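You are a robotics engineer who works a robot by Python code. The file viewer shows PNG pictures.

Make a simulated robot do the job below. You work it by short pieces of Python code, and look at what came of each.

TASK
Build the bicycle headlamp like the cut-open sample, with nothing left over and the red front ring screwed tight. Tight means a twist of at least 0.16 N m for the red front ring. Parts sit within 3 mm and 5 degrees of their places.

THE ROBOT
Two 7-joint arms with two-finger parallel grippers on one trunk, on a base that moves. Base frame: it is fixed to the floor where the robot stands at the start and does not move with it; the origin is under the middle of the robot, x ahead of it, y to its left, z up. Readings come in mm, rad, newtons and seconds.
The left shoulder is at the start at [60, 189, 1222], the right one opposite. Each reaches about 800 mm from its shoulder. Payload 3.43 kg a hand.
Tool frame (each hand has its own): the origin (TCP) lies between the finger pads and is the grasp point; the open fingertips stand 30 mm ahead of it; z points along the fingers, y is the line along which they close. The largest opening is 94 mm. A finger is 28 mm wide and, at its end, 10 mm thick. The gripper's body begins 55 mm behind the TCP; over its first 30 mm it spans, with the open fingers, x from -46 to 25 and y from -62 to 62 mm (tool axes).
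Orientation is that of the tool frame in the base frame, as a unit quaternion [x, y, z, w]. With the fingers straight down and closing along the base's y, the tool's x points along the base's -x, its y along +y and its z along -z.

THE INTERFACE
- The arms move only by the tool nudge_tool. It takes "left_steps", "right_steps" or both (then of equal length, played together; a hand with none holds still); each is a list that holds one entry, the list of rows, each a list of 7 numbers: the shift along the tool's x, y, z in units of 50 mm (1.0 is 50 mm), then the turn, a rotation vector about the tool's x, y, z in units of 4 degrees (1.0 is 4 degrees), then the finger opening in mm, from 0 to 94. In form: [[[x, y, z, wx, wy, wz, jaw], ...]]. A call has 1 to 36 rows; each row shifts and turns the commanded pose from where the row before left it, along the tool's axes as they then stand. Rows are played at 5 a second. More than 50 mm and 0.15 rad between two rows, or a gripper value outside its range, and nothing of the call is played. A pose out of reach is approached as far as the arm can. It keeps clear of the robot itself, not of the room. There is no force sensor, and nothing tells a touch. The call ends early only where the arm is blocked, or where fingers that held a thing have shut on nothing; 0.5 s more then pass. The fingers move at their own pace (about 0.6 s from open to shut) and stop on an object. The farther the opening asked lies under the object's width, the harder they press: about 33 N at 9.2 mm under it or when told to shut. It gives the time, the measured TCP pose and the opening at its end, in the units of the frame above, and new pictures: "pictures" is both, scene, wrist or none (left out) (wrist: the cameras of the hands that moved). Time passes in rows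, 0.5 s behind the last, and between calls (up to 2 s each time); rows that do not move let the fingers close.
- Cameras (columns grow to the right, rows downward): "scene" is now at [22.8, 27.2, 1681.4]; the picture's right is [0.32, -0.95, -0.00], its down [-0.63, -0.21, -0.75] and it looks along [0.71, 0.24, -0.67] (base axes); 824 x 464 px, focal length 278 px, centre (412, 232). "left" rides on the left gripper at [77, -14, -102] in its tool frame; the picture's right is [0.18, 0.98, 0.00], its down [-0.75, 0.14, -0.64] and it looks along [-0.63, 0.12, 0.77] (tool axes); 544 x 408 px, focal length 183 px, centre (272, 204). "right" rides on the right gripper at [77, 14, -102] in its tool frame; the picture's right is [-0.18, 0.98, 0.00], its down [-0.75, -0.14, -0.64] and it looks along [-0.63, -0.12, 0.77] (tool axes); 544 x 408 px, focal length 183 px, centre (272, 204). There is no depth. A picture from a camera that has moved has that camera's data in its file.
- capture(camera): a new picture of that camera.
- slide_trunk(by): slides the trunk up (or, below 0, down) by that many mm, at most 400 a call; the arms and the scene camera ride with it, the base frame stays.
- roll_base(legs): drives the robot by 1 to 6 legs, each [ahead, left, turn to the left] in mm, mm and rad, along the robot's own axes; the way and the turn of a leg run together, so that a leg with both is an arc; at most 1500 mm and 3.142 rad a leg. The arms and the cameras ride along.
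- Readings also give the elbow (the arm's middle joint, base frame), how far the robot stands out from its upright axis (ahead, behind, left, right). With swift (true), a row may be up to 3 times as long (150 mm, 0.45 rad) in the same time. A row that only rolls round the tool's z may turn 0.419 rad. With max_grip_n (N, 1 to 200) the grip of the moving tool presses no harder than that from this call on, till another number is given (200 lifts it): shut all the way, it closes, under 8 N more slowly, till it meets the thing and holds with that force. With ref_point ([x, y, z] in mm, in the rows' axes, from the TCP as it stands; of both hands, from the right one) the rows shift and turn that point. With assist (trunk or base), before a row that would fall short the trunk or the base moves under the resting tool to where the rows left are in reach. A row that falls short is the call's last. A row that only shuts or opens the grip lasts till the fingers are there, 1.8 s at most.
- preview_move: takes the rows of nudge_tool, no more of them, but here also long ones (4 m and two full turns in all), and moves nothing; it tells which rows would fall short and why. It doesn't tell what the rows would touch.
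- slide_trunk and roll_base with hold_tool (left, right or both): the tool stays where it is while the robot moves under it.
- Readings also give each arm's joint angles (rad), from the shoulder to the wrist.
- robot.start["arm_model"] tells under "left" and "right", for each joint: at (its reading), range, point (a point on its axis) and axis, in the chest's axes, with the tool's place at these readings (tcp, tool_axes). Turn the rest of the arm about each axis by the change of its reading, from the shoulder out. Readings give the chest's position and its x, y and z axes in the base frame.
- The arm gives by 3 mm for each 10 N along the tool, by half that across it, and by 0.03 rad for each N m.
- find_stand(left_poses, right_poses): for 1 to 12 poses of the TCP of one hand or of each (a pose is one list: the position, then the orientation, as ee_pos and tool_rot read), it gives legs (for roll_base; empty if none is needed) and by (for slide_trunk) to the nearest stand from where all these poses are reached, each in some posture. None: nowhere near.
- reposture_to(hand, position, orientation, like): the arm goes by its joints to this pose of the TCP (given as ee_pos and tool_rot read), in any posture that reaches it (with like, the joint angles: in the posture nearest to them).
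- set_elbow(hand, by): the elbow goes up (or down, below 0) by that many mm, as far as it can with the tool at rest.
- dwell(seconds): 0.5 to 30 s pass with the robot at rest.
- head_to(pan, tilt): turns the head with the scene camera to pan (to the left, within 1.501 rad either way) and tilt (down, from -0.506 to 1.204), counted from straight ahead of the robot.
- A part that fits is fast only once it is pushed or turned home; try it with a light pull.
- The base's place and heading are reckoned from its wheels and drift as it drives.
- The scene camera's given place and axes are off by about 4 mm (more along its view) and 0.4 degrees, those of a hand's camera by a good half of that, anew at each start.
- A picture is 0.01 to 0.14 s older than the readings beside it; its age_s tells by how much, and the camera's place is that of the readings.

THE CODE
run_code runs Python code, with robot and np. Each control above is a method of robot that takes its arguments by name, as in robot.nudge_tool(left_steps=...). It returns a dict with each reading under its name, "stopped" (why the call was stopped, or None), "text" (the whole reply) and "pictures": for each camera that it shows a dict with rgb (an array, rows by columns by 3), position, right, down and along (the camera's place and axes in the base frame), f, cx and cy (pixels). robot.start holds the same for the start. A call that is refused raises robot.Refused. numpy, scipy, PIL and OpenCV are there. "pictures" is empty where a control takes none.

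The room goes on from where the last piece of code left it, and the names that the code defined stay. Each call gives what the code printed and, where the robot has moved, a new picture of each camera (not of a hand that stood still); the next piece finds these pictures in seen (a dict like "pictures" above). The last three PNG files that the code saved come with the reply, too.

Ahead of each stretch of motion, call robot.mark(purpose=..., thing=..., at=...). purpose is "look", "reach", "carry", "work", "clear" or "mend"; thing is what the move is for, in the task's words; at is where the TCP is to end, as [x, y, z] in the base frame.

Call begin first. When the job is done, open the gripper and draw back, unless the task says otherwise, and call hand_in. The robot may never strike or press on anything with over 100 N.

Request:
begin()

```text
The code runs in /workdir/runs/start0.
time_s: 0.0
left_ee_pos: [440.7, 210.4, 1066.2]
left_tool_rot: [-0.001, 1.0, 0.0, -0.001]
left_gripper_width: 93.9
left_joint angles: [0.056, 0.41, 0.281, 1.815, 0.0, 0.635, -0.056]
left_elbow: [252.5, 199.1, 1466.7]
right_ee_pos: [317.0, -148.3, 999.5]
right_tool_rot: [0.0, 1.0, 0.0, -0.001]
right_gripper_width: 94.0
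right_joint angles: [-0.155, 0.265, 0.501, 2.197, 0.0, 0.176, 0.157]
right_elbow: [236.0, -160.4, 1465.2]
trunk travel left (down, up): [-794.0, 196.0]
robot x, y, heading: [-1.7, -0.5, -0.003]
stands out: [487.0, 230.0, 272.0, 264.0]
chest position: [2.1, 0.7, 1220.8]
chest axes: [[1.0, 0.0, -0.0015], [0.0, 1.0, -0.0002], [0.0015, 0.0002, 1.0]]
head pan, tilt: [0.323, 0.728]
at 0 s; pictures: scene, right, left
```

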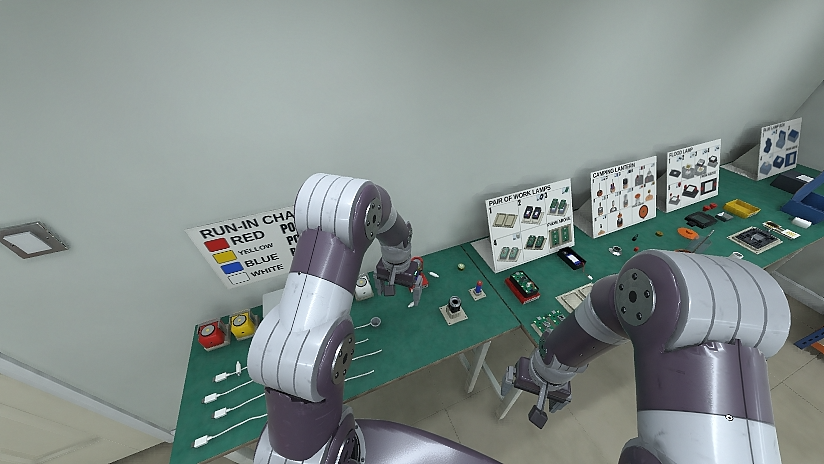

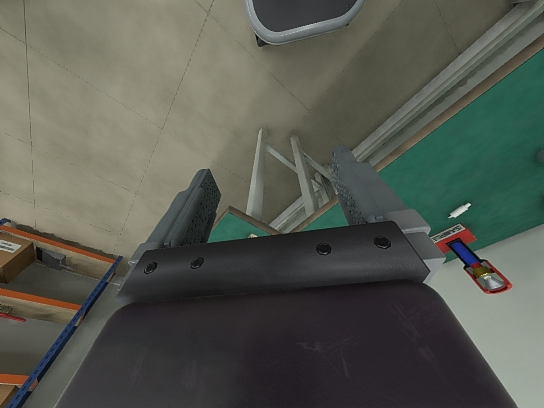

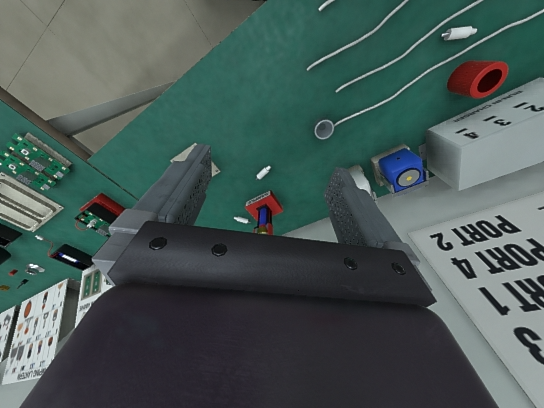

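```python
from PIL import Image
import json
print(robot.start.keys())
P=robot.start['pictures']
for k,v in P.items():
    print(k,{a:b for a,b in v.items() if a!='rgb'})
def crop(p,box,s,name):
    im=Image.fromarray(np.asarray(p['rgb']).astype(np.uint8)).crop(box)
    im=im.resize((im.width*s,im.height*s),Image.BICUBIC); im.save(name)
crop(P['scene'],(330,220,530,350),6,'a.png')
crop(P['left'],(160,90,440,260),4,'b.png')
crop(P['right'],(400,170,544,320),6,'c.png')
print(robot.start['arm_model'])
```

```text
dict_keys(['stopped', 'text', 'time_s', 'left_ee_pos', 'left_tool_rot', 'left_gripper_width', 'left_joint angles', 'left_elbow', 'right_ee_pos', 'right_tool_rot', 'right_gripper_width', 'right_joint angles', 'right_elbow', 'trunk travel left (down, up)', 'robot x, y, heading', 'stands out', 'chest position', 'chest axes', 'head pan, tilt', 'pictures', 'arm_model'])
scene {'position': array([  22.8,   27.2, 1681.4]), 'right': array([ 3.172e-01, -9.484e-01, -3.000e-04]), 'down': array([-0.6315, -0.211 , -0.7461]), 'along': array([ 0.7076,  0.2369, -0.6658]), 'f': 278.0, 'cx': 412.0, 'cy': 232.0, 'age_s': 0.037}
right {'position': array([ 240.1, -133.6, 1101.1]), 'right': array([0.1857, 0.9826, 0.0019]), 'down': array([ 0.7533, -0.1436,  0.6418]), 'along': array([ 0.6309, -0.1177, -0.7669]), 'f': 182.8, 'cx': 272.0, 'cy': 204.0, 'age_s': 0.03}
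left {'position': array([ 364.3,  195.2, 1166.9]), 'right': array([-1.835e-01,  9.830e-01, -1.000e-04]), 'down': array([0.7549, 0.1409, 0.6405]), 'along': array([ 0.6296,  0.1174, -0.768 ]), 'f': 182.8, 'cx': 272.0, 'cy': 204.0, 'age_s': 0.041}
{'left': {'at': [0.05568, 0.41015, 0.28013, 1.81479, 0.0, 0.63617, -0.05568], 'range': [[-2.25147, 2.25147], [-0.31416, 2.70526], [-0.45379, 1.65806], [0.03491, 2.56563], [-2.86234, 2.86234], [-2.00713, 0.95993], [-3.00197, 3.00197]], 'point': [[58.4, 188.6, -99.5], [58.2, 188.6, 0.5], [121.2, 192.1, 146.2], [248.7, 199.2, 246.7], [328.0, 203.6, 197.8], [437.3, 209.7, 50.1], [437.5, 209.7, -19.9]], 'axis': [[-0.0015, -0.0002, 1.0], [-0.0557, 0.9984, 0.0001], [-0.0557, 0.9984, 0.0001], [-0.0557, 0.9984, 0.0001], [-0.5946, -0.0332, 0.8033], [-0.0557, 0.9984, 0.0001], [-0.0018, -0.0002, 1.0]], 'slides': [False, False, False, False, False, False, False], 'tcp': [437.7, 209.8, -154.9], 'tool_axes': [[-1.0, 0.0001, -0.0018], [0.0001, 1.0, 0.0002], [0.0018, 0.0002, -1.0]]}, 'right': {'at': [-0.15621, 0.26616, 0.50143, 2.19737, -0.00052, 0.1761, 0.15656], 'range': [[-2.25147, 2.25147], [-0.31416, 2.70526], [-0.45379, 1.65806], [0.03491, 2.56563], [-2.86234, 2.86234], [-2.00713, 0.95993], [-3.00197, 3.00197]], 'point': [[58.4, -189.1, -99.5], [58.2, -189.1, 0.5], [99.2, -182.6, 153.7], [232.6, -161.6, 244.1], [281.5, -153.9, 165.0], [313.7, -148.8, -16.0], [313.8, -148.8, -86.0]], 'axis': [[0.0015, 0.0002, -1.0], [-0.1556, 0.9878, 0.0], [-0.1556, 0.9878, 0.0], [-0.1556, 0.9878, 0.0], [0.175, 0.0275, -0.9842], [-0.156, 0.9878, -0.0001], [0.002, 0.0002, -1.0]], 'slides': [False, False, False, False, False, False, False], 'tcp': [314.1, -148.8, -221.0], 'tool_axes': [[-1.0, 0.0, -0.002], [0.0, 1.0, 0.0002], [0.002, 0.0002, -1.0]]}}
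at 0 s; pictures: a.png, b.png, c.png
```

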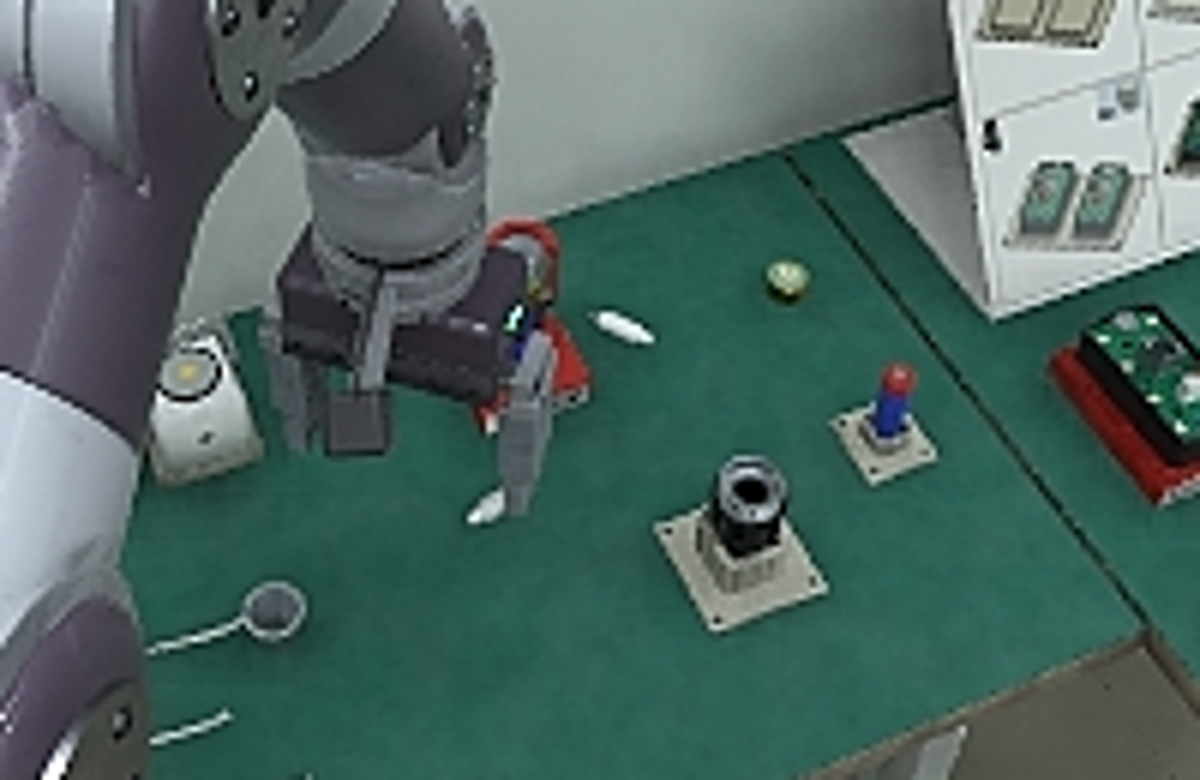

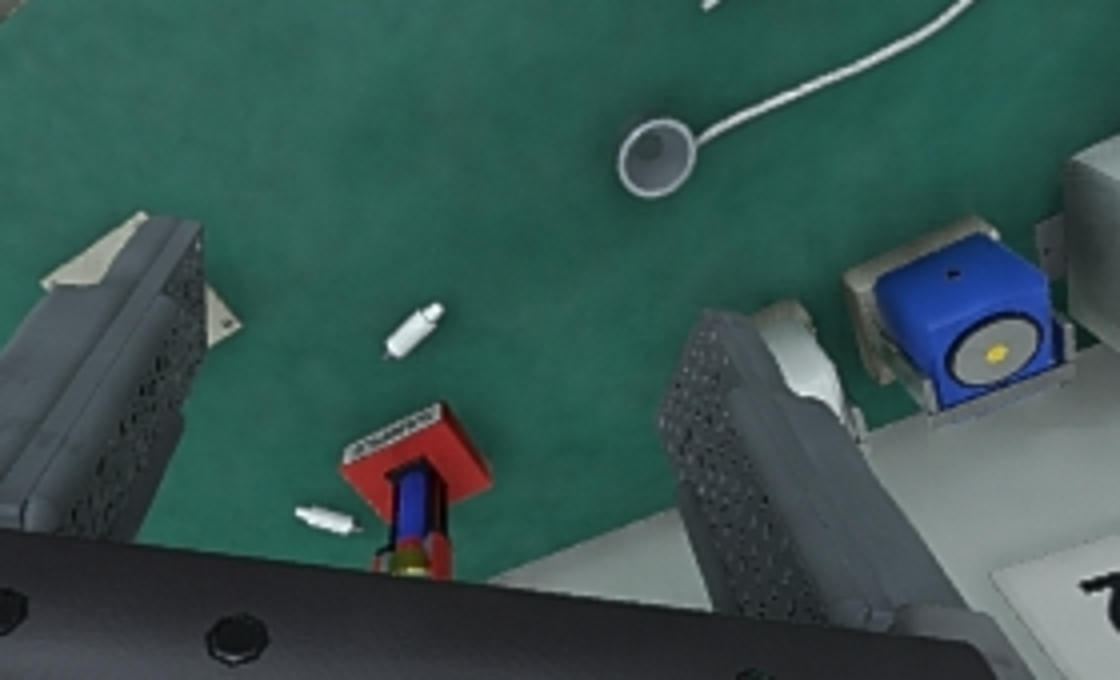

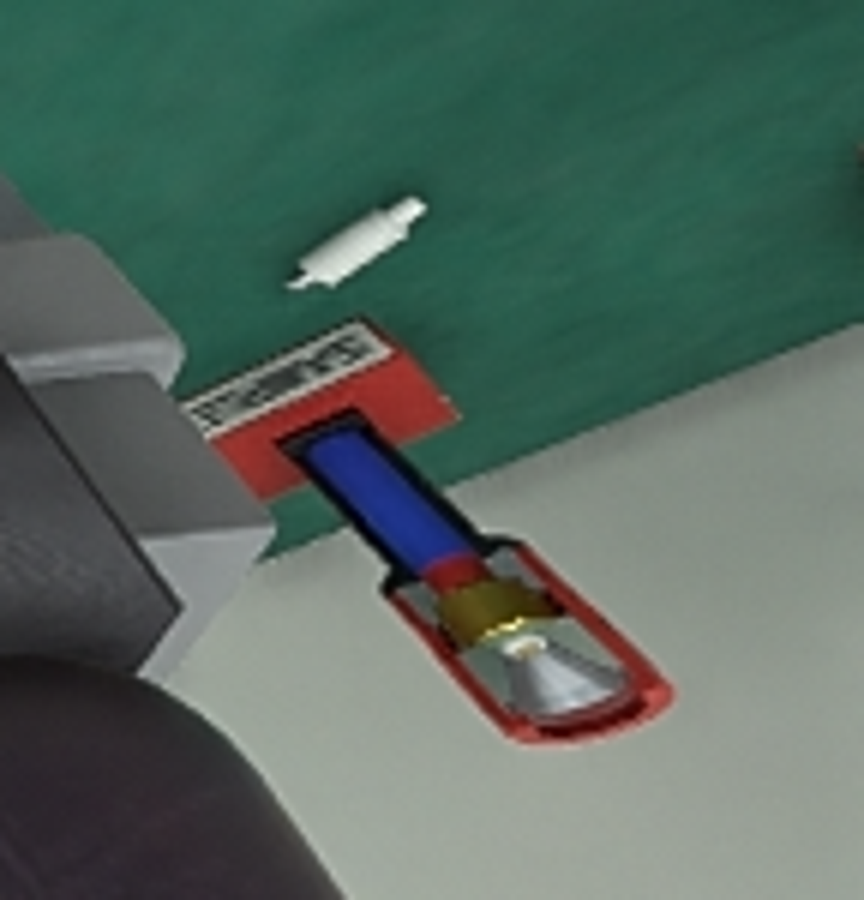

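```python
from scipy.spatial.transform import Rotation as Rot
def ray(p,u,v):
    d=p['along']+p['right']*(u-p['cx'])/p['f']+p['down']*(v-p['cy'])/p['f']
    return np.array(p['position'],float),d/np.linalg.norm(d)
def tri(*rs):
    A=np.zeros((3,3));b=np.zeros(3)
    for o,d in rs:
        M=np.eye(3)-np.outer(d,d);A+=M;b+=M@o
    x=np.linalg.solve(A,b)
    return x,[round(float(np.linalg.norm(np.cross(x-o,d))),1) for o,d in rs]
def onz(p,u,v,z):
    o,d=ray(p,u,v);return o+d*(z-o[2])/d[2]
def proj(p,X):
    r=np.array(X,float)-p['position'];z=r@p['along']
    return np.array([p['cx']+p['f']*(r@p['right'])/z,p['cy']+p['f']*(r@p['down'])/z])
np.set_printoptions(precision=3,suppress=True)
S,L,R=P['scene'],P['left'],P['right']
print('refl',tri(ray(S,330+275/6,220+610/6),ray(L,160+657/4,90+157/4)))
print('white2',tri(ray(S,330+622/6,220+327/6),ray(L,160+328/4,90+520/4)))
print('white1',tri(ray(R,400+355/6,170+245/6),ray(L,160+412/4,90+333/4)))
print('plate corner',tri(ray(S,330+655/6,220+528/6),ray(L,160+240/4,90+325/4)))
crop(L,(400,0,544,130),8,'a.png')
crop(S,(170,280,400,464),5,'b.png')
crop(S,(420,240,520,340),10,'c.png')
```

```text
refl (array([445.628, 296.376, 853.876]), [2.3, 2.3])
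white2 (array([755.74 , 178.015, 782.654]), [0.2, 0.2])
white1 (array([573.411, 213.513, 809.774]), [0.4, 0.4])
plate corner (array([597.733, 115.563, 793.918]), [2.1, 2.1])
at 0 s; pictures: a.png, b.png, c.png
```

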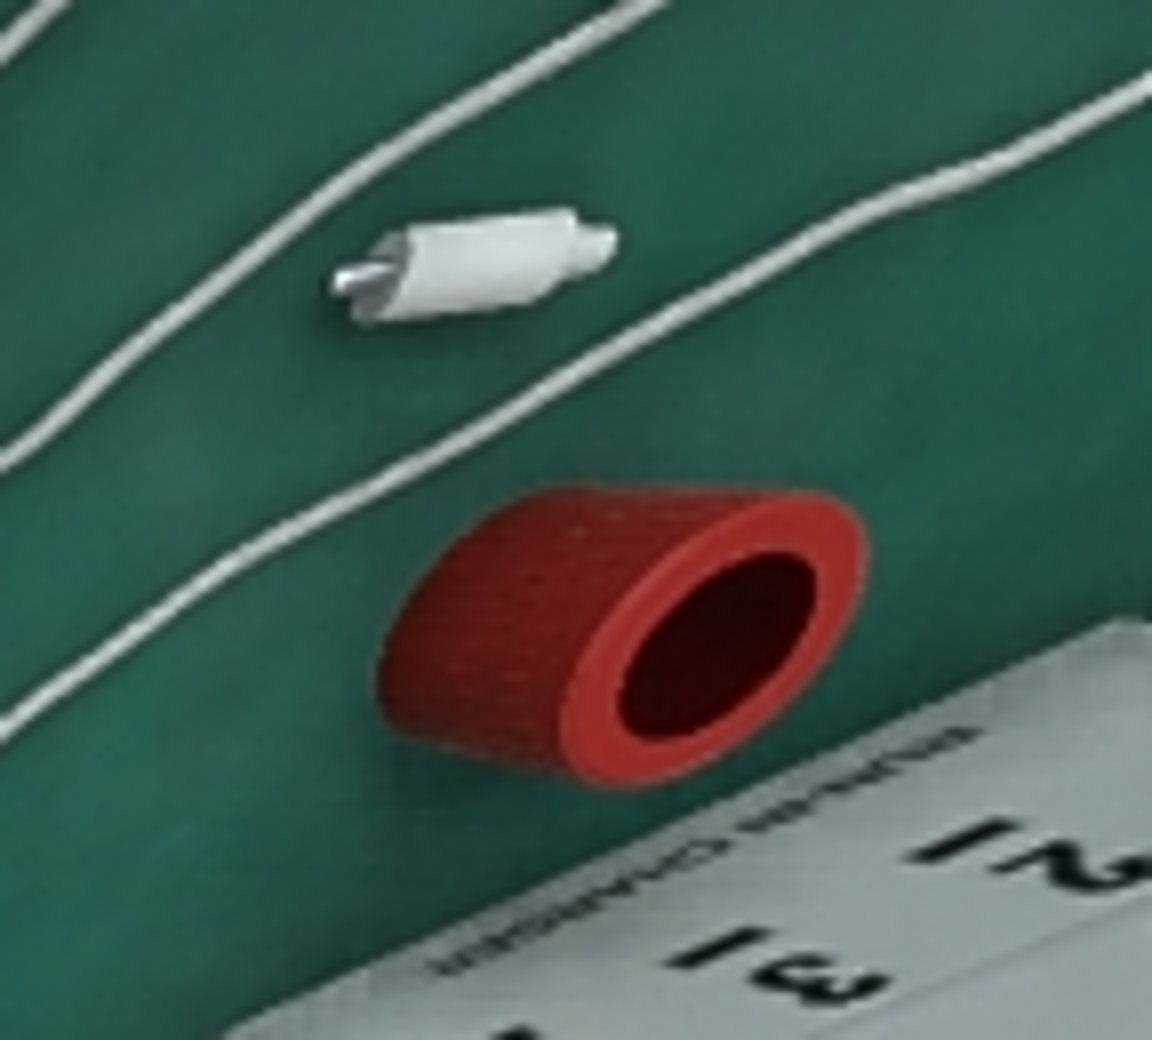

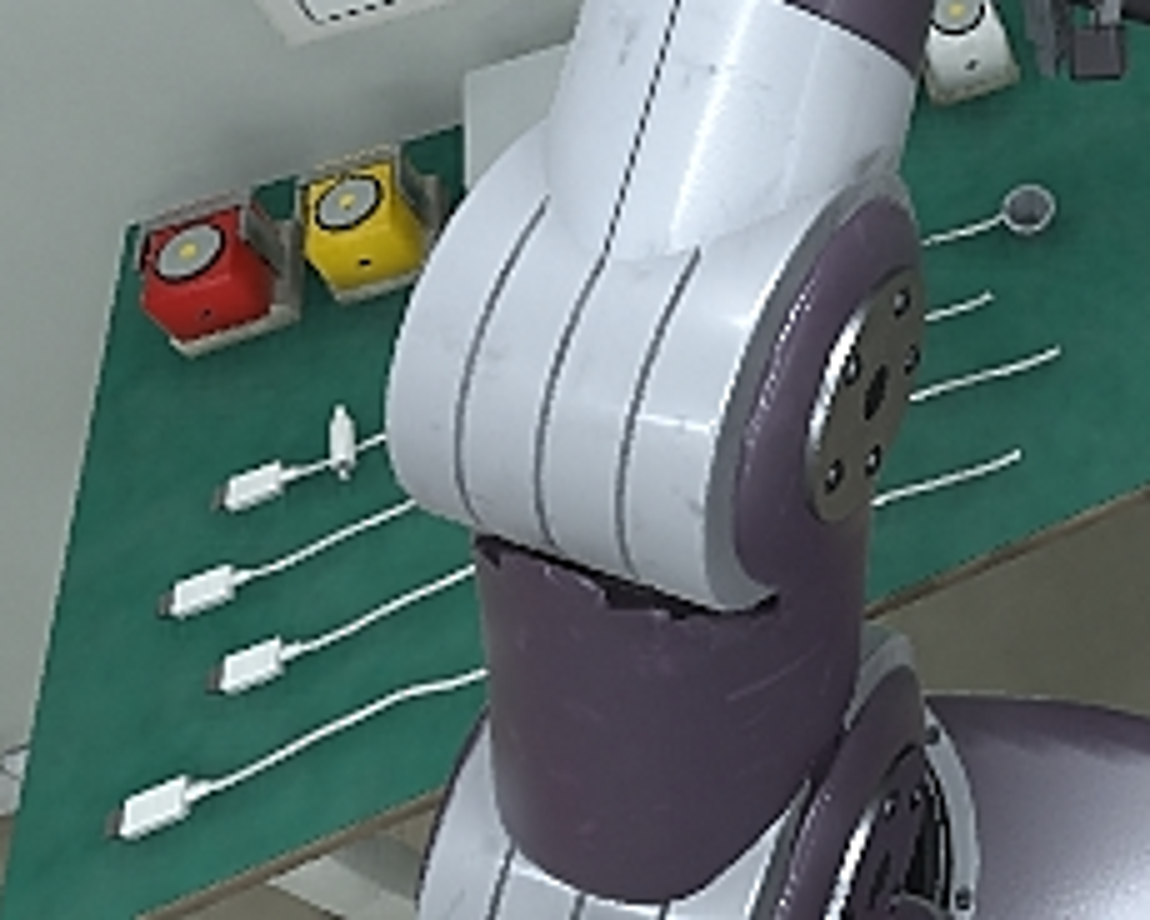

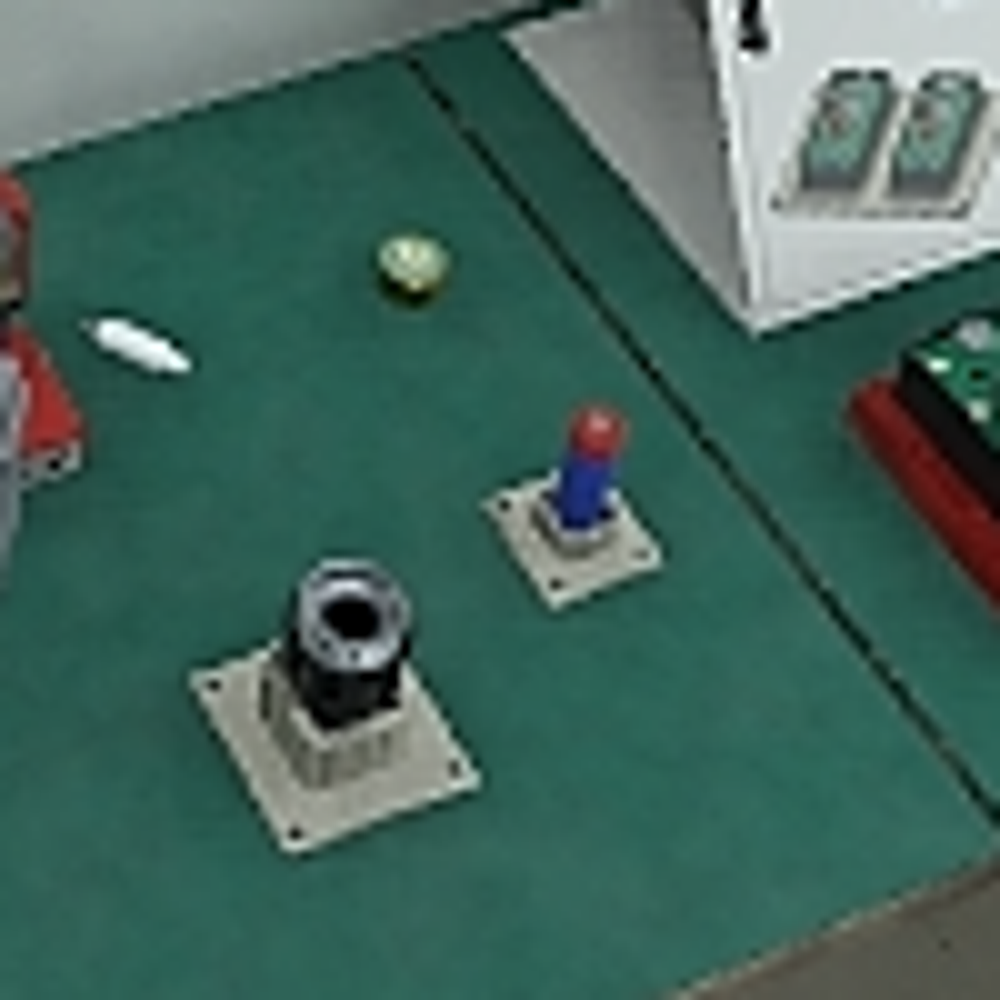

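```python
z=800
for n,uv in dict(edge1=(330+1145/6,220+635/6),edge2=(170+140/5,280+918/5),edge3=(170+1150/5,280+490/5),back1=(330+790/6,220+150/6),back2=(170+130/5,280+225/5),
   c1=(439,308),c2=(449,325.5),c3=(468.3,318),b1=(468.3,290.3),b2=(475.6,300.8),b3=(486.5,296.1),pill=(461.2,268.5),refl=(375.8,322.5)).items():
    print(n,onz(S,*uv,z))
print('ring',onz(L,400+500/8,620/8,z), onz(L,400+715/8,640/8,z+45))
print('refl',onz(L,160+657/4,90+157/4,z+20),onz(S,330+275/6,220+610/6,z+20))
print('sample',onz(L,160+412/4,90+470/4,z+15),onz(R,400+325/6,170+440/6,z+15))
ims=[]
for i in range(8):
    r=robot.capture(camera='right'); ims.append(r['pictures']['right']['rgb'].astype(float))
print(r['time_s'])
Rm=dict(r['pictures']['right']);Rm['rgb']=np.mean(ims,0)
im=Image.fromarray(Rm['rgb'].astype(np.uint8)).crop((420,205,530,315)).resize((1100,1100),Image.LANCZOS).rotate(180-40,Image.BICUBIC);im.save('a.png')
crop(L,(0,0,544,300),3,'b.png')
```

```text
edge1 [ 616.928 -170.262  800.   ]
edge2 [-20.118 568.98  800.   ]
edge3 [324.697 166.395 800.   ]
back1 [946.961  99.643 800.   ]
back2 [263.467 897.08  800.   ]
c1 [596.113 115.468 800.   ]
c2 [539.486  65.376 800.   ]
c3 [589.466   7.107 800.   ]
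b1 [708.138  27.825 800.   ]
b2 [669.338  -6.263 800.   ]
b3 [703.375 -42.13  800.   ]
pill [808.437  74.916 800.   ]
refl [469.703 310.161 800.   ]
ring [338.848 511.507 800.   ] [337.35  513.929 845.   ]
refl [454.721 309.972 820.   ] [462.475 304.916 820.   ]
sample [668.405 228.587 815.   ] [686.446 245.456 815.   ]
Traceback (most recent call last):
  File "code3", line 12, in <module>
    print(r['time_s'])
          ~^^^^^^^^^^
KeyError: 'time_s'
at 0 s; pictures: none, as the robot has not moved
```

```python
print(r.keys(), r['text'])
Rm=dict(r['pictures']['right']);Rm['rgb']=np.mean(ims,0)
im=Image.fromarray(Rm['rgb'].astype(np.uint8)).crop((420,205,530,315)).resize((1100,1100),Image.LANCZOS).rotate(180-40,Image.BICUBIC);im.save('a.png')
crop(L,(0,0,544,300),3,'b.png')
crop(R,(0,0,544,300),3,'c.png')
```

```text
dict_keys(['stopped', 'text', 'taken', 'pictures']) taken
at 0 s; pictures: a.png, b.png, c.png
```

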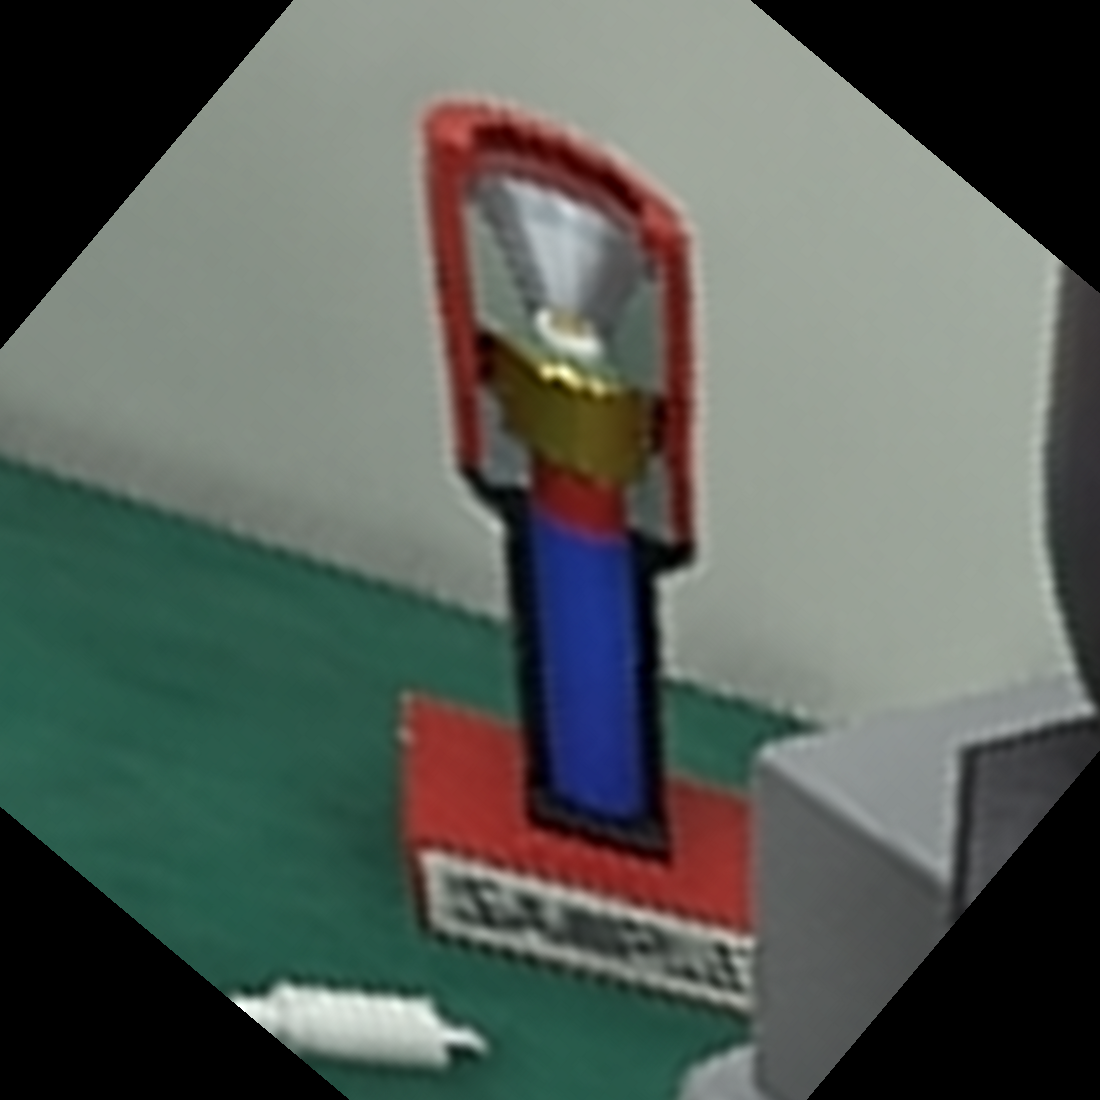

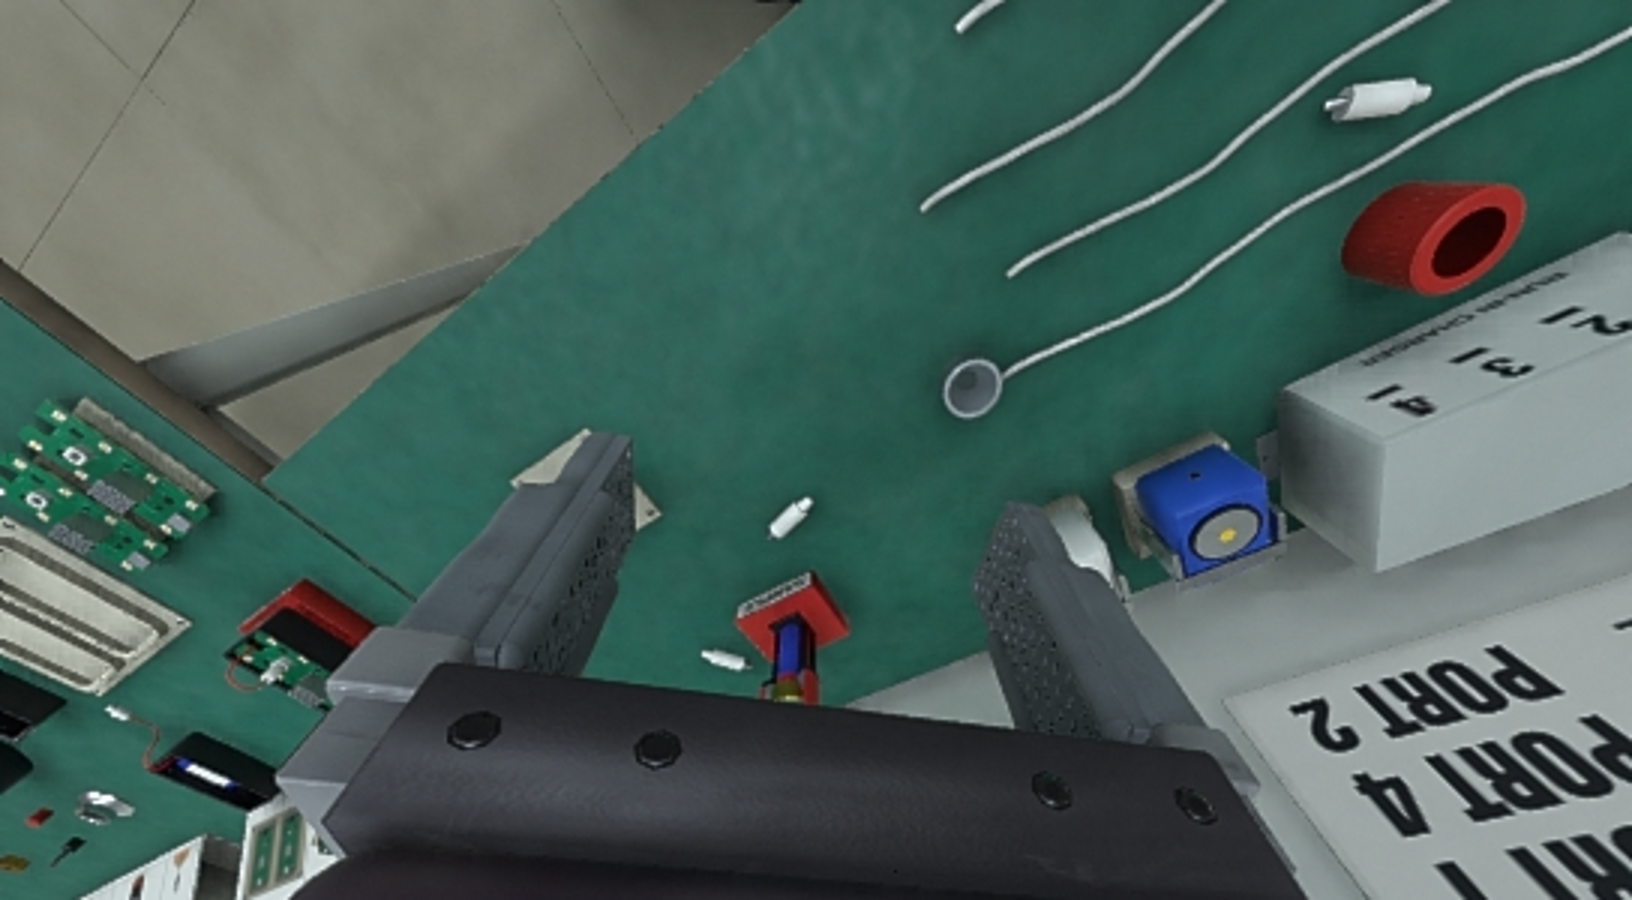

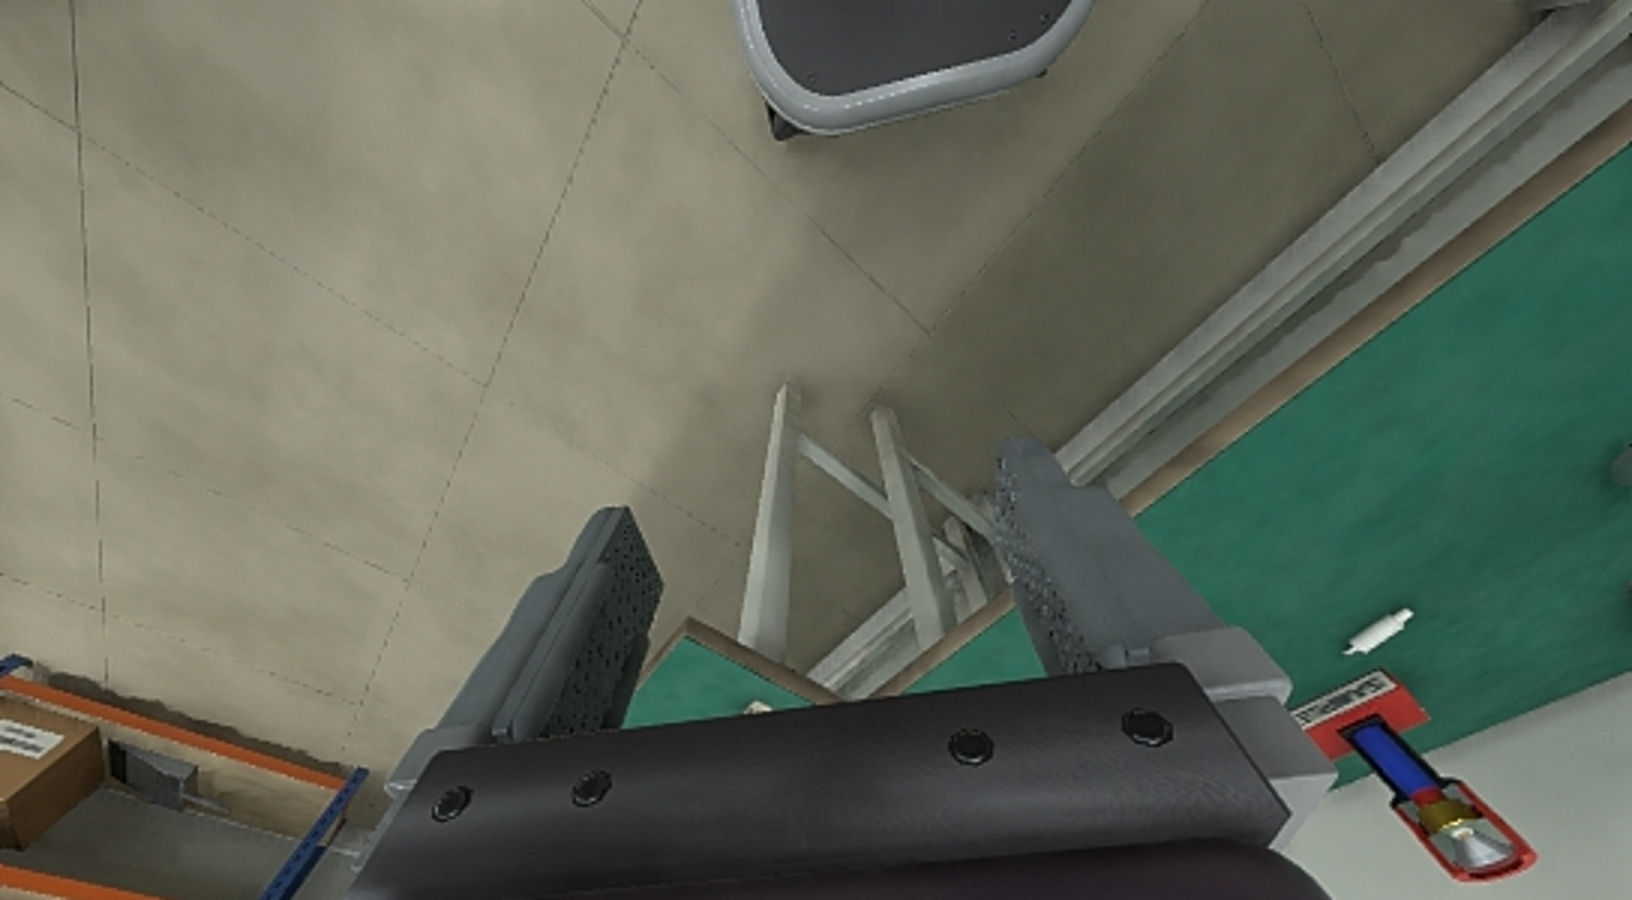

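```python
th=np.arctan2(0.653,0.757);N=np.array([np.cos(th),np.sin(th),0]);T=np.array([-np.sin(th),np.cos(th),0])
def nt(X): return np.array([X@N,X@T,X[2]])
print(th)
print('leg',nt(onz(R,880/3,405/3,0)),'leg2',nt(onz(R,785/3,385/3,0)),'corner2',nt(onz(R,688/3,637/3,800)))
for zz in (100,200,300): print('base front',onz(R,830/3,133/3,zz),onz(R,1030/3,80/3,zz))
print('edge R',nt(onz(R,1140/3,520/3,800)),nt(onz(R,1630/3,143/3,800)),'edge L',nt(onz(L,800/3,3/3,800)),nt(onz(L,265/3,480/3,800)))
def Rdown(yaw):
    return Rot.from_euler('z',yaw)*Rot.from_quat([0,1,0,0])
q=list(Rdown(th).as_quat())
print(robot.find_stand(left_poses=[[338,512,840]+q,[458,308,830]+q,[593,61,900]+q,[593,61,1000]+q],right_poses=[[706,-7,870]+q,[808,75,830]+q,[593,61,900]+q,[593,61,1000]+q]))
```

```text
0.7117726217321638
leg [ 435.318 -478.191    0.   ] leg2 [ 264.429 -564.793    0.   ] corner2 [ 192.426 -532.927  800.   ]
base front [ 223.26  -108.854  100.   ] [220.343 158.377 100.   ]
base front [ 224.942 -111.326  200.   ] [222.317 129.211 200.   ]
base front [ 226.624 -113.798  300.   ] [224.29  100.046 300.   ]
edge R [ 364.513 -269.197  800.   ] [359.326 -43.128 800.   ] edge L [354.181 -69.924 800.   ] [ 358.851 -526.903  800.   ]
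{'stopped': None, 'text': 'legs: [[300.0, 0.0, 0.0], [0.0, 0.0, 0.262]]\nby: -200.0', 'legs': [[300.0, 0.0, 0.0], [0.0, 0.0, 0.262]], 'by': -200.0, 'pictures': {}}
at 0 s; pictures: scene
```

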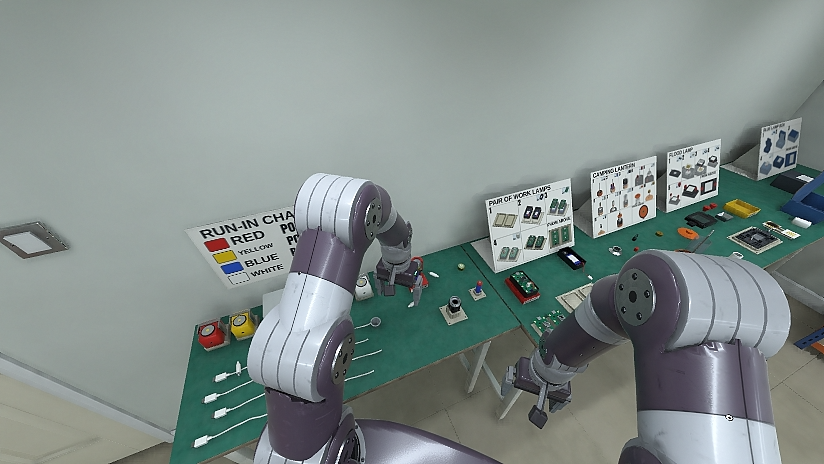

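```python
def avg(cam,n=8):
    ims=[]
    for i in range(n):
        p=robot.capture(camera=cam)['pictures'][cam]; ims.append(p['rgb'].astype(np.float32))
    p=dict(p);p['rgb']=np.mean(ims,0);return p
V0={c:avg(c) for c in ('scene','left','right')}
D=100*N-220*T
x0=robot.start['robot x, y, heading']
dth=th-x0[2]
Dl=Rot.from_euler('z',-x0[2]).apply(D-np.array([x0[0],x0[1],0]))
Vm=np.array([[np.sin(dth),-(1-np.cos(dth))],[1-np.cos(dth),np.sin(dth)]])/dth
al=np.linalg.solve(Vm,Dl[:2]);print(D,al)
robot.mark(purpose='reach',thing='headlamp parts on the bench',at=list(417*N-368*T+np.array([0,0,1000])))
r=robot.roll_base(legs=[[float(al[0]),float(al[1]),float(dth)]]);print(r['text'])
robot.mark(purpose='look',thing='headlamp parts and sample',at=list(r['right_ee_pos']))
r=robot.head_to(pan=0.0,tilt=1.08);print(r['text'])
st=r
```

```text
[ 219.419 -101.267    0.   ] [ 176.137 -174.938]
time_s: 2.5
left_ee_pos: [411.5, 351.2, 1065.2]
left_tool_rot: [-0.352, 0.936, -0.001, 0.0]
left_gripper_width: 93.9
left_joint angles: [0.056, 0.41, 0.279, 1.815, 0.0, 0.637, -0.056]
left_elbow: [277.1, 217.0, 1468.2]
right_ee_pos: [554.9, -0.3, 1000.8]
right_tool_rot: [-0.352, 0.936, -0.001, 0.0]
right_gripper_width: 94.0
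right_joint angles: [-0.155, 0.265, 0.501, 2.199, -0.002, 0.178, 0.157]
right_elbow: [502.9, -61.6, 1466.0]
trunk travel left (down, up): [-794.0, 196.0]
robot x, y, heading: [220.1, -96.9, 0.718]
stands out: [486.0, 240.0, 273.0, 263.0]
chest position: [219.8, -96.3, 1222.0]
chest axes: [[0.7528, 0.6583, -0.0004], [-0.6583, 0.7528, -0.001], [-0.0003, 0.001, 1.0]]
head pan, tilt: [0.323, 0.728]
time_s: 3.7
left_ee_pos: [412.3, 351.0, 1064.9]
left_tool_rot: [-0.351, 0.937, -0.001, -0.001]
left_gripper_width: 93.9
left_joint angles: [0.056, 0.41, 0.279, 1.813, 0.0, 0.639, -0.056]
left_elbow: [277.1, 217.0, 1468.2]
right_ee_pos: [556.1, -0.2, 999.6]
right_tool_rot: [-0.351, 0.936, -0.001, -0.001]
right_gripper_width: 94.0
right_joint angles: [-0.155, 0.265, 0.501, 2.197, 0.0, 0.178, 0.157]
right_elbow: [502.4, -61.8, 1463.5]
trunk travel left (down, up): [-794.0, 196.0]
robot x, y, heading: [220.0, -97.0, 0.717]
stands out: [487.0, 240.0, 272.0, 263.0]
chest position: [220.6, -95.4, 1220.8]
chest axes: [[0.753, 0.658, -0.0014], [-0.658, 0.753, -0.0002], [0.0009, 0.0011, 1.0]]
head pan, tilt: [0.002, 1.08]
at 4 s; pictures: scene, right, left
```

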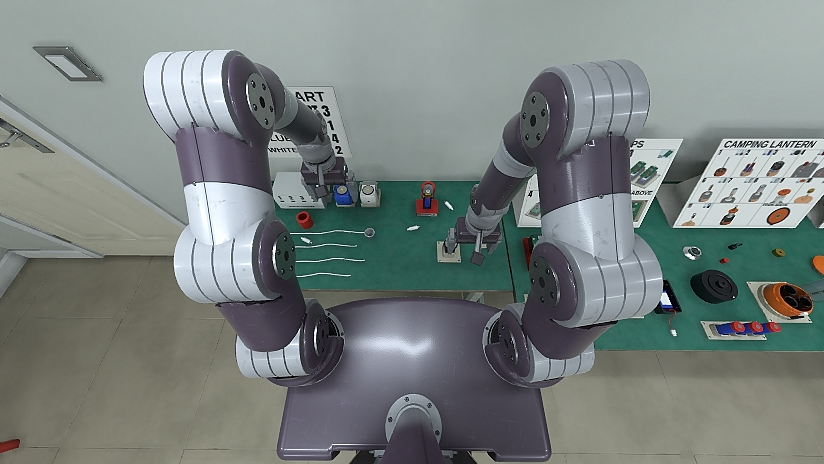

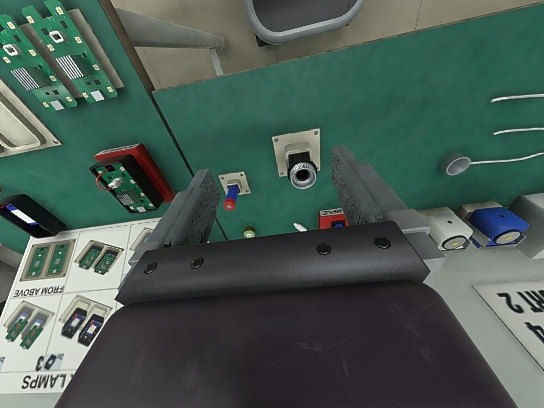

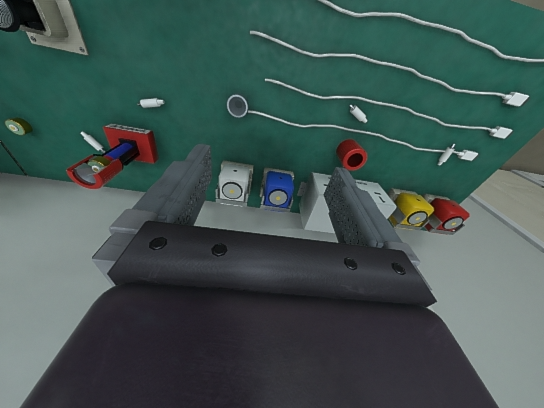

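```python
V1={c:avg(c) for c in ('scene','left','right')}
st1=st
def crop(p,box,s,name,g=1.0):
    a=np.clip(np.asarray(p['rgb'],float),0,255);a=255*(a/255)**g
    im=Image.fromarray(a.astype(np.uint8)).crop(box)
    im=im.resize((im.width*s,im.height*s),Image.BICUBIC)
    if name: im.save(name)
    return im
crop(V1['right'],(210,120,350,245),8,'a.png',0.8)
crop(V1['left'],(0,0,180,200),6,'b.png',0.8)
crop(V1['scene'],(270,170,480,300),6,'c.png',0.8)
for c in V1: print(c,{a:b for a,b in V1[c].items() if a!='rgb'})
print(st['left_tool_rot'],st['right_ee_pos'])
```

```text
scene {'position': array([ 224.7,  -92. , 1654.8]), 'right': array([ 0.659, -0.752,  0.   ]), 'down': array([-0.664, -0.581, -0.47 ]), 'along': array([ 0.354,  0.31 , -0.882]), 'f': 278.0, 'cx': 412.0, 'cy': 232.0, 'age_s': 0.052}
left {'position': array([ 364.5,  291.1, 1168.4]), 'right': array([-0.785,  0.619, -0.001]), 'down': array([0.475, 0.604, 0.64 ]), 'along': array([ 0.397,  0.503, -0.768]), 'f': 182.8, 'cx': 272.0, 'cy': 204.0, 'age_s': 0.023}
right {'position': array([ 487.8,  -39.8, 1100.8]), 'right': array([-0.509,  0.861,  0.001]), 'down': array([0.661, 0.39 , 0.641]), 'along': array([ 0.552,  0.327, -0.767]), 'f': 182.8, 'cx': 272.0, 'cy': 204.0, 'age_s': 0.045}
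[-0.351, 0.937, -0.001, -0.001] [556.1, -0.2, 999.6]
at 4 s; pictures: a.png, b.png, c.png
```

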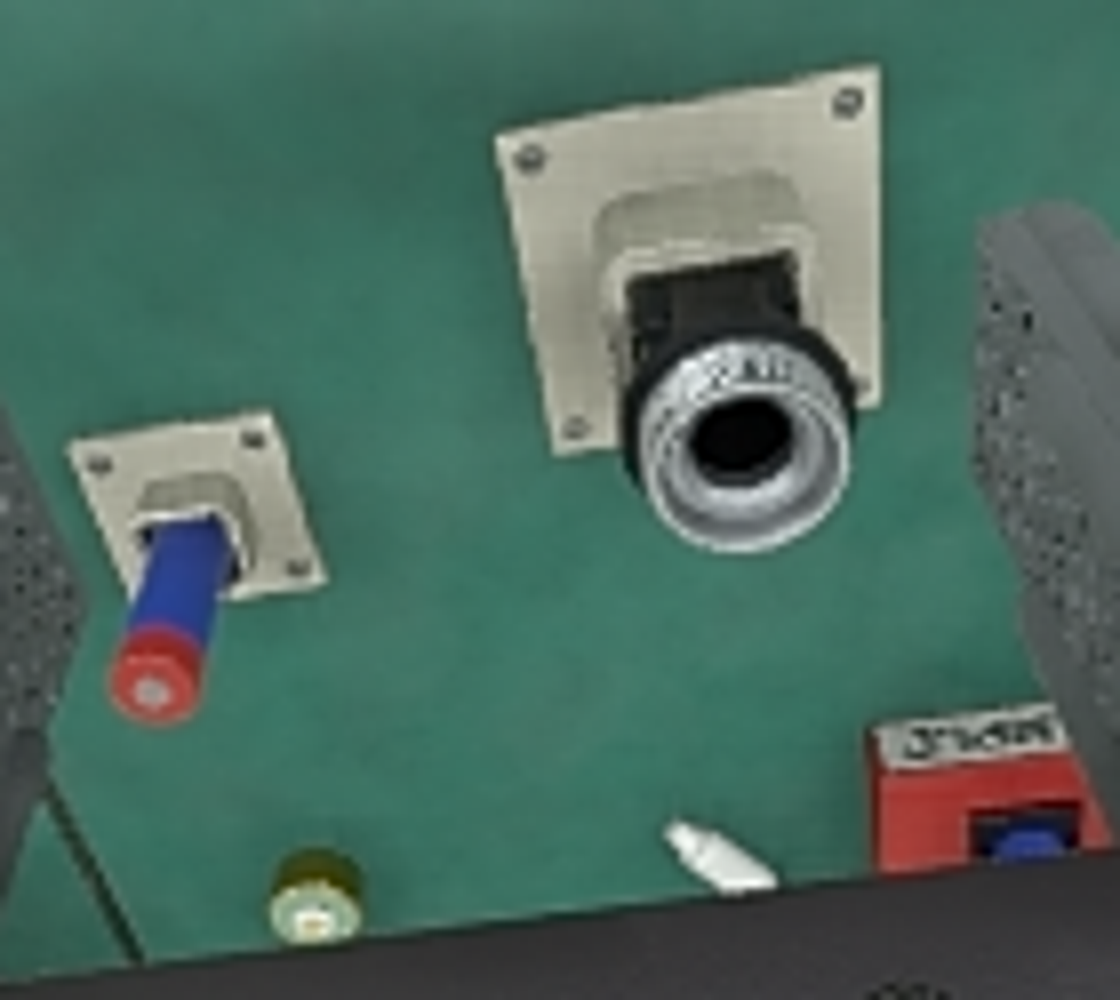

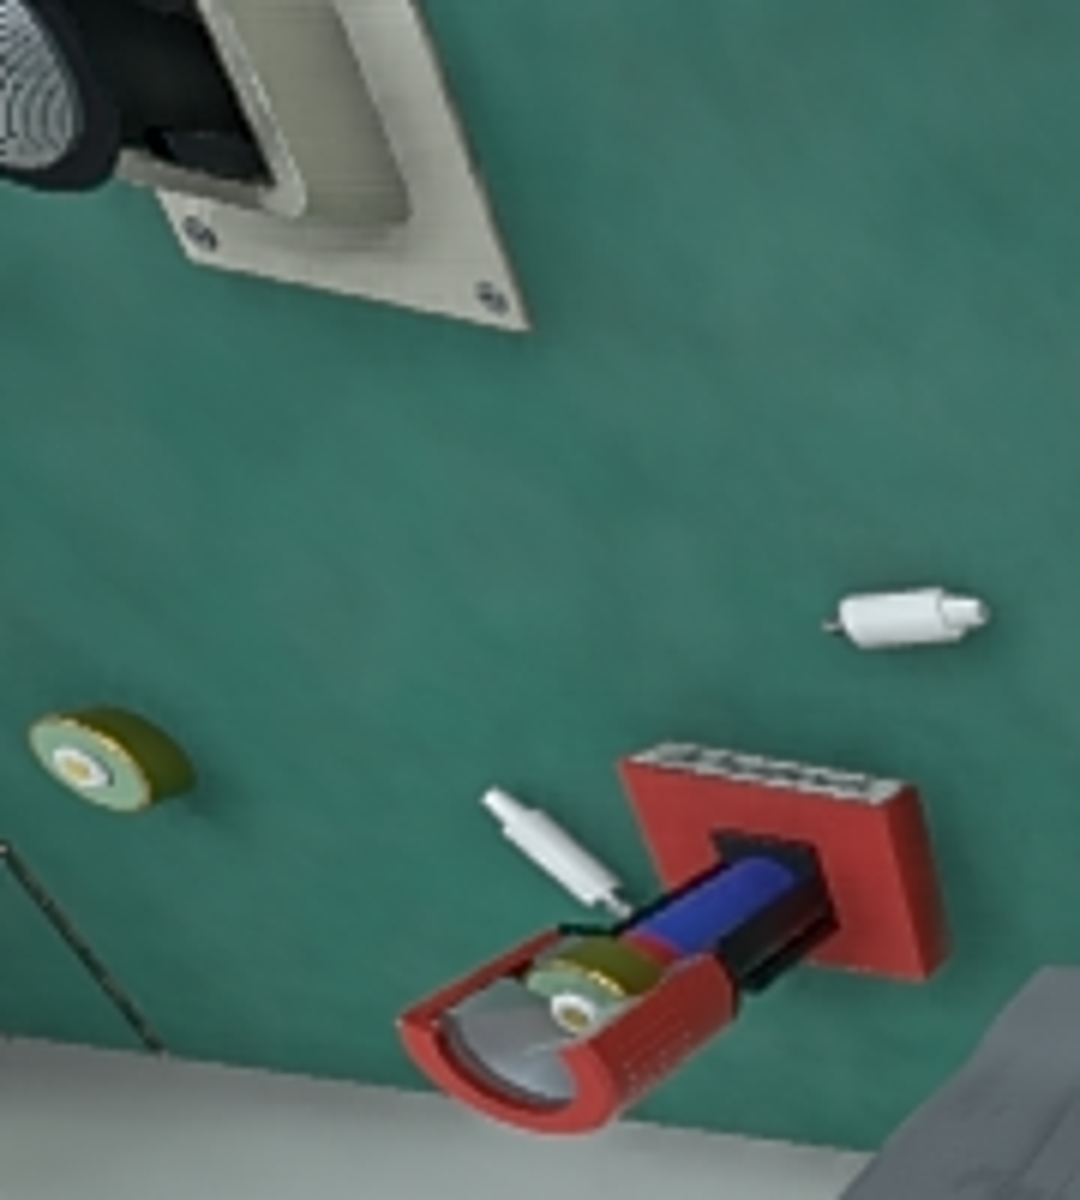

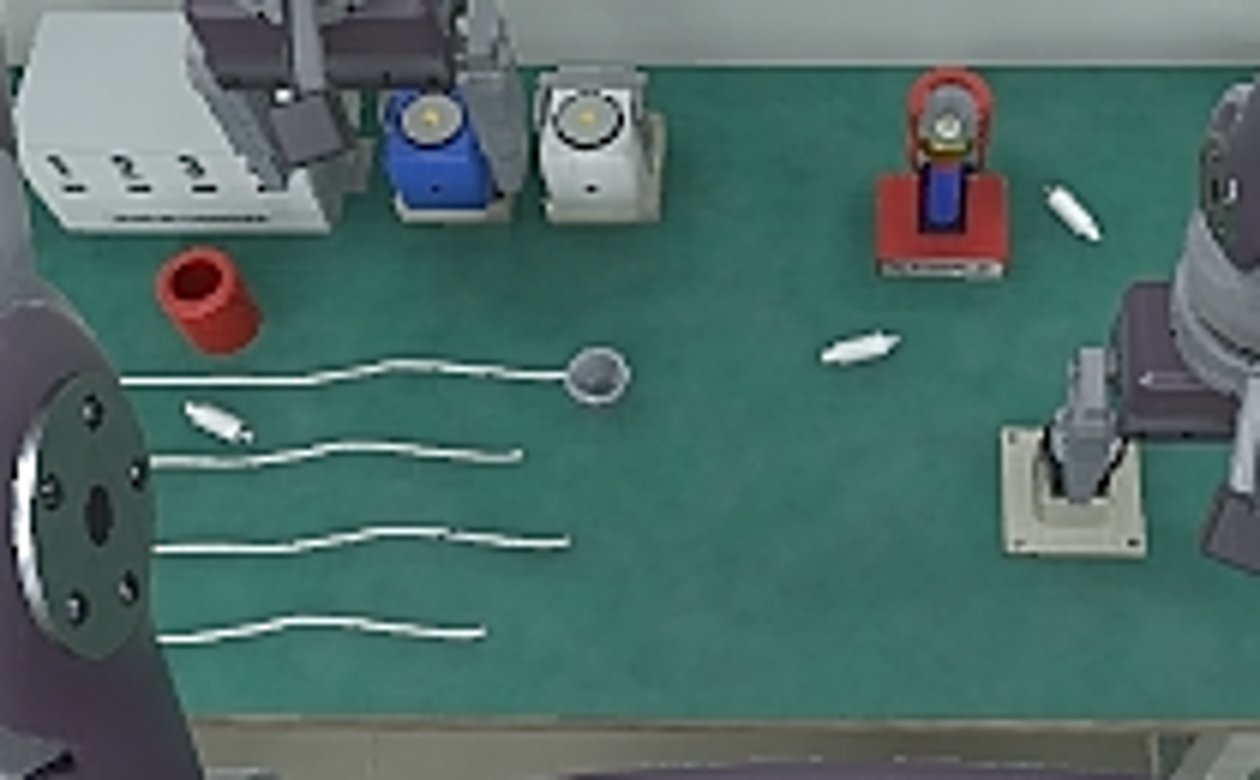

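```python
S,L,R=V1['scene'],V1['left'],V1['right']
r_=lambda x,y:(210+x/8,120+y/8); l_=lambda x,y:(x/6,y/6); s_=lambda x,y:(270+x/6,170+y/6)
def tr(name,*a):
    x,e=tri(*[ray(p,*uv) for p,uv in a]);print(name,nt(x),e);return x
tr('screw far-left',(R,r_(860,385)),(L,l_(491,297)),(S,s_(1014,437)))
tr('screw far-right',(R,r_(575,429)),(L,l_(200,234)))
tr('screw near-left',(R,r_(848,101)),(S,s_(1018,542)))
tr('screw near-right',(R,r_(529,158)),(S,s_(1135,542)))
tr('corner far-left',(R,r_(881,405)),(L,l_(530,331)))
tr('corner far-right',(R,r_(556,457)),(L,l_(190,262)))
tr('led',(R,r_(315,924)),(L,l_(77,768)))
tr('white2 end',(R,r_(675,827)),(L,l_(488,793)),(S,s_(1097,238)))
tr('sample led',(L,l_(573,1017)),(S,s_(946,126)))
tr('sample top L',(L,l_(590,1055)),(S,s_(915,104)))
tr('sample top R',(L,l_(408,1020)),(S,s_(985,104)))
tr('sample base near-left',(L,l_(890,805)),(S,s_(876,259)))
tr('sample base near-right',(L,l_(617,763)),(S,s_(1008,259)),(R,r_(875,770)))
crop(L,(215,80,395,190),7,'a.png',0.8)
crop(R,(420,130,500,200),12,'b.png',0.8)
crop(L,(50,110,170,200),10,'c.png',0.7)
```

```text
screw far-left [ 517.877 -300.206  809.16 ] [4.1, 1.2, 4.9]
screw far-right [ 517.281 -361.756  808.874] [1.6, 1.6]
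screw near-left [ 444.351 -302.02   834.587] [1.7, 1.7]
screw near-right [ 432.697 -358.539  864.971] [1.4, 1.4]
corner far-left [ 523.021 -292.3    808.055] [0.8, 0.8]
corner far-right [ 523.609 -367.12   809.188] [1.6, 1.6]
led [ 659.353 -459.406  823.035] [2.4, 2.4]
white2 end [ 652.126 -355.581  809.095] [4.5, 1.1, 4.1]
sample led [ 659.353 -264.019  912.023] [0.1, 0.1]
sample top L [ 657.494 -246.398  931.496] [1.4, 1.4]
sample top R [ 654.324 -283.67   934.273] [2.4, 2.4]
sample base near-left [ 630.94  -226.554  816.572] [1.6, 1.6]
sample base near-right [ 627.857 -300.721  821.941] [1.2, 4.0, 4.7]
at 4 s; pictures: a.png, b.png, c.png
```

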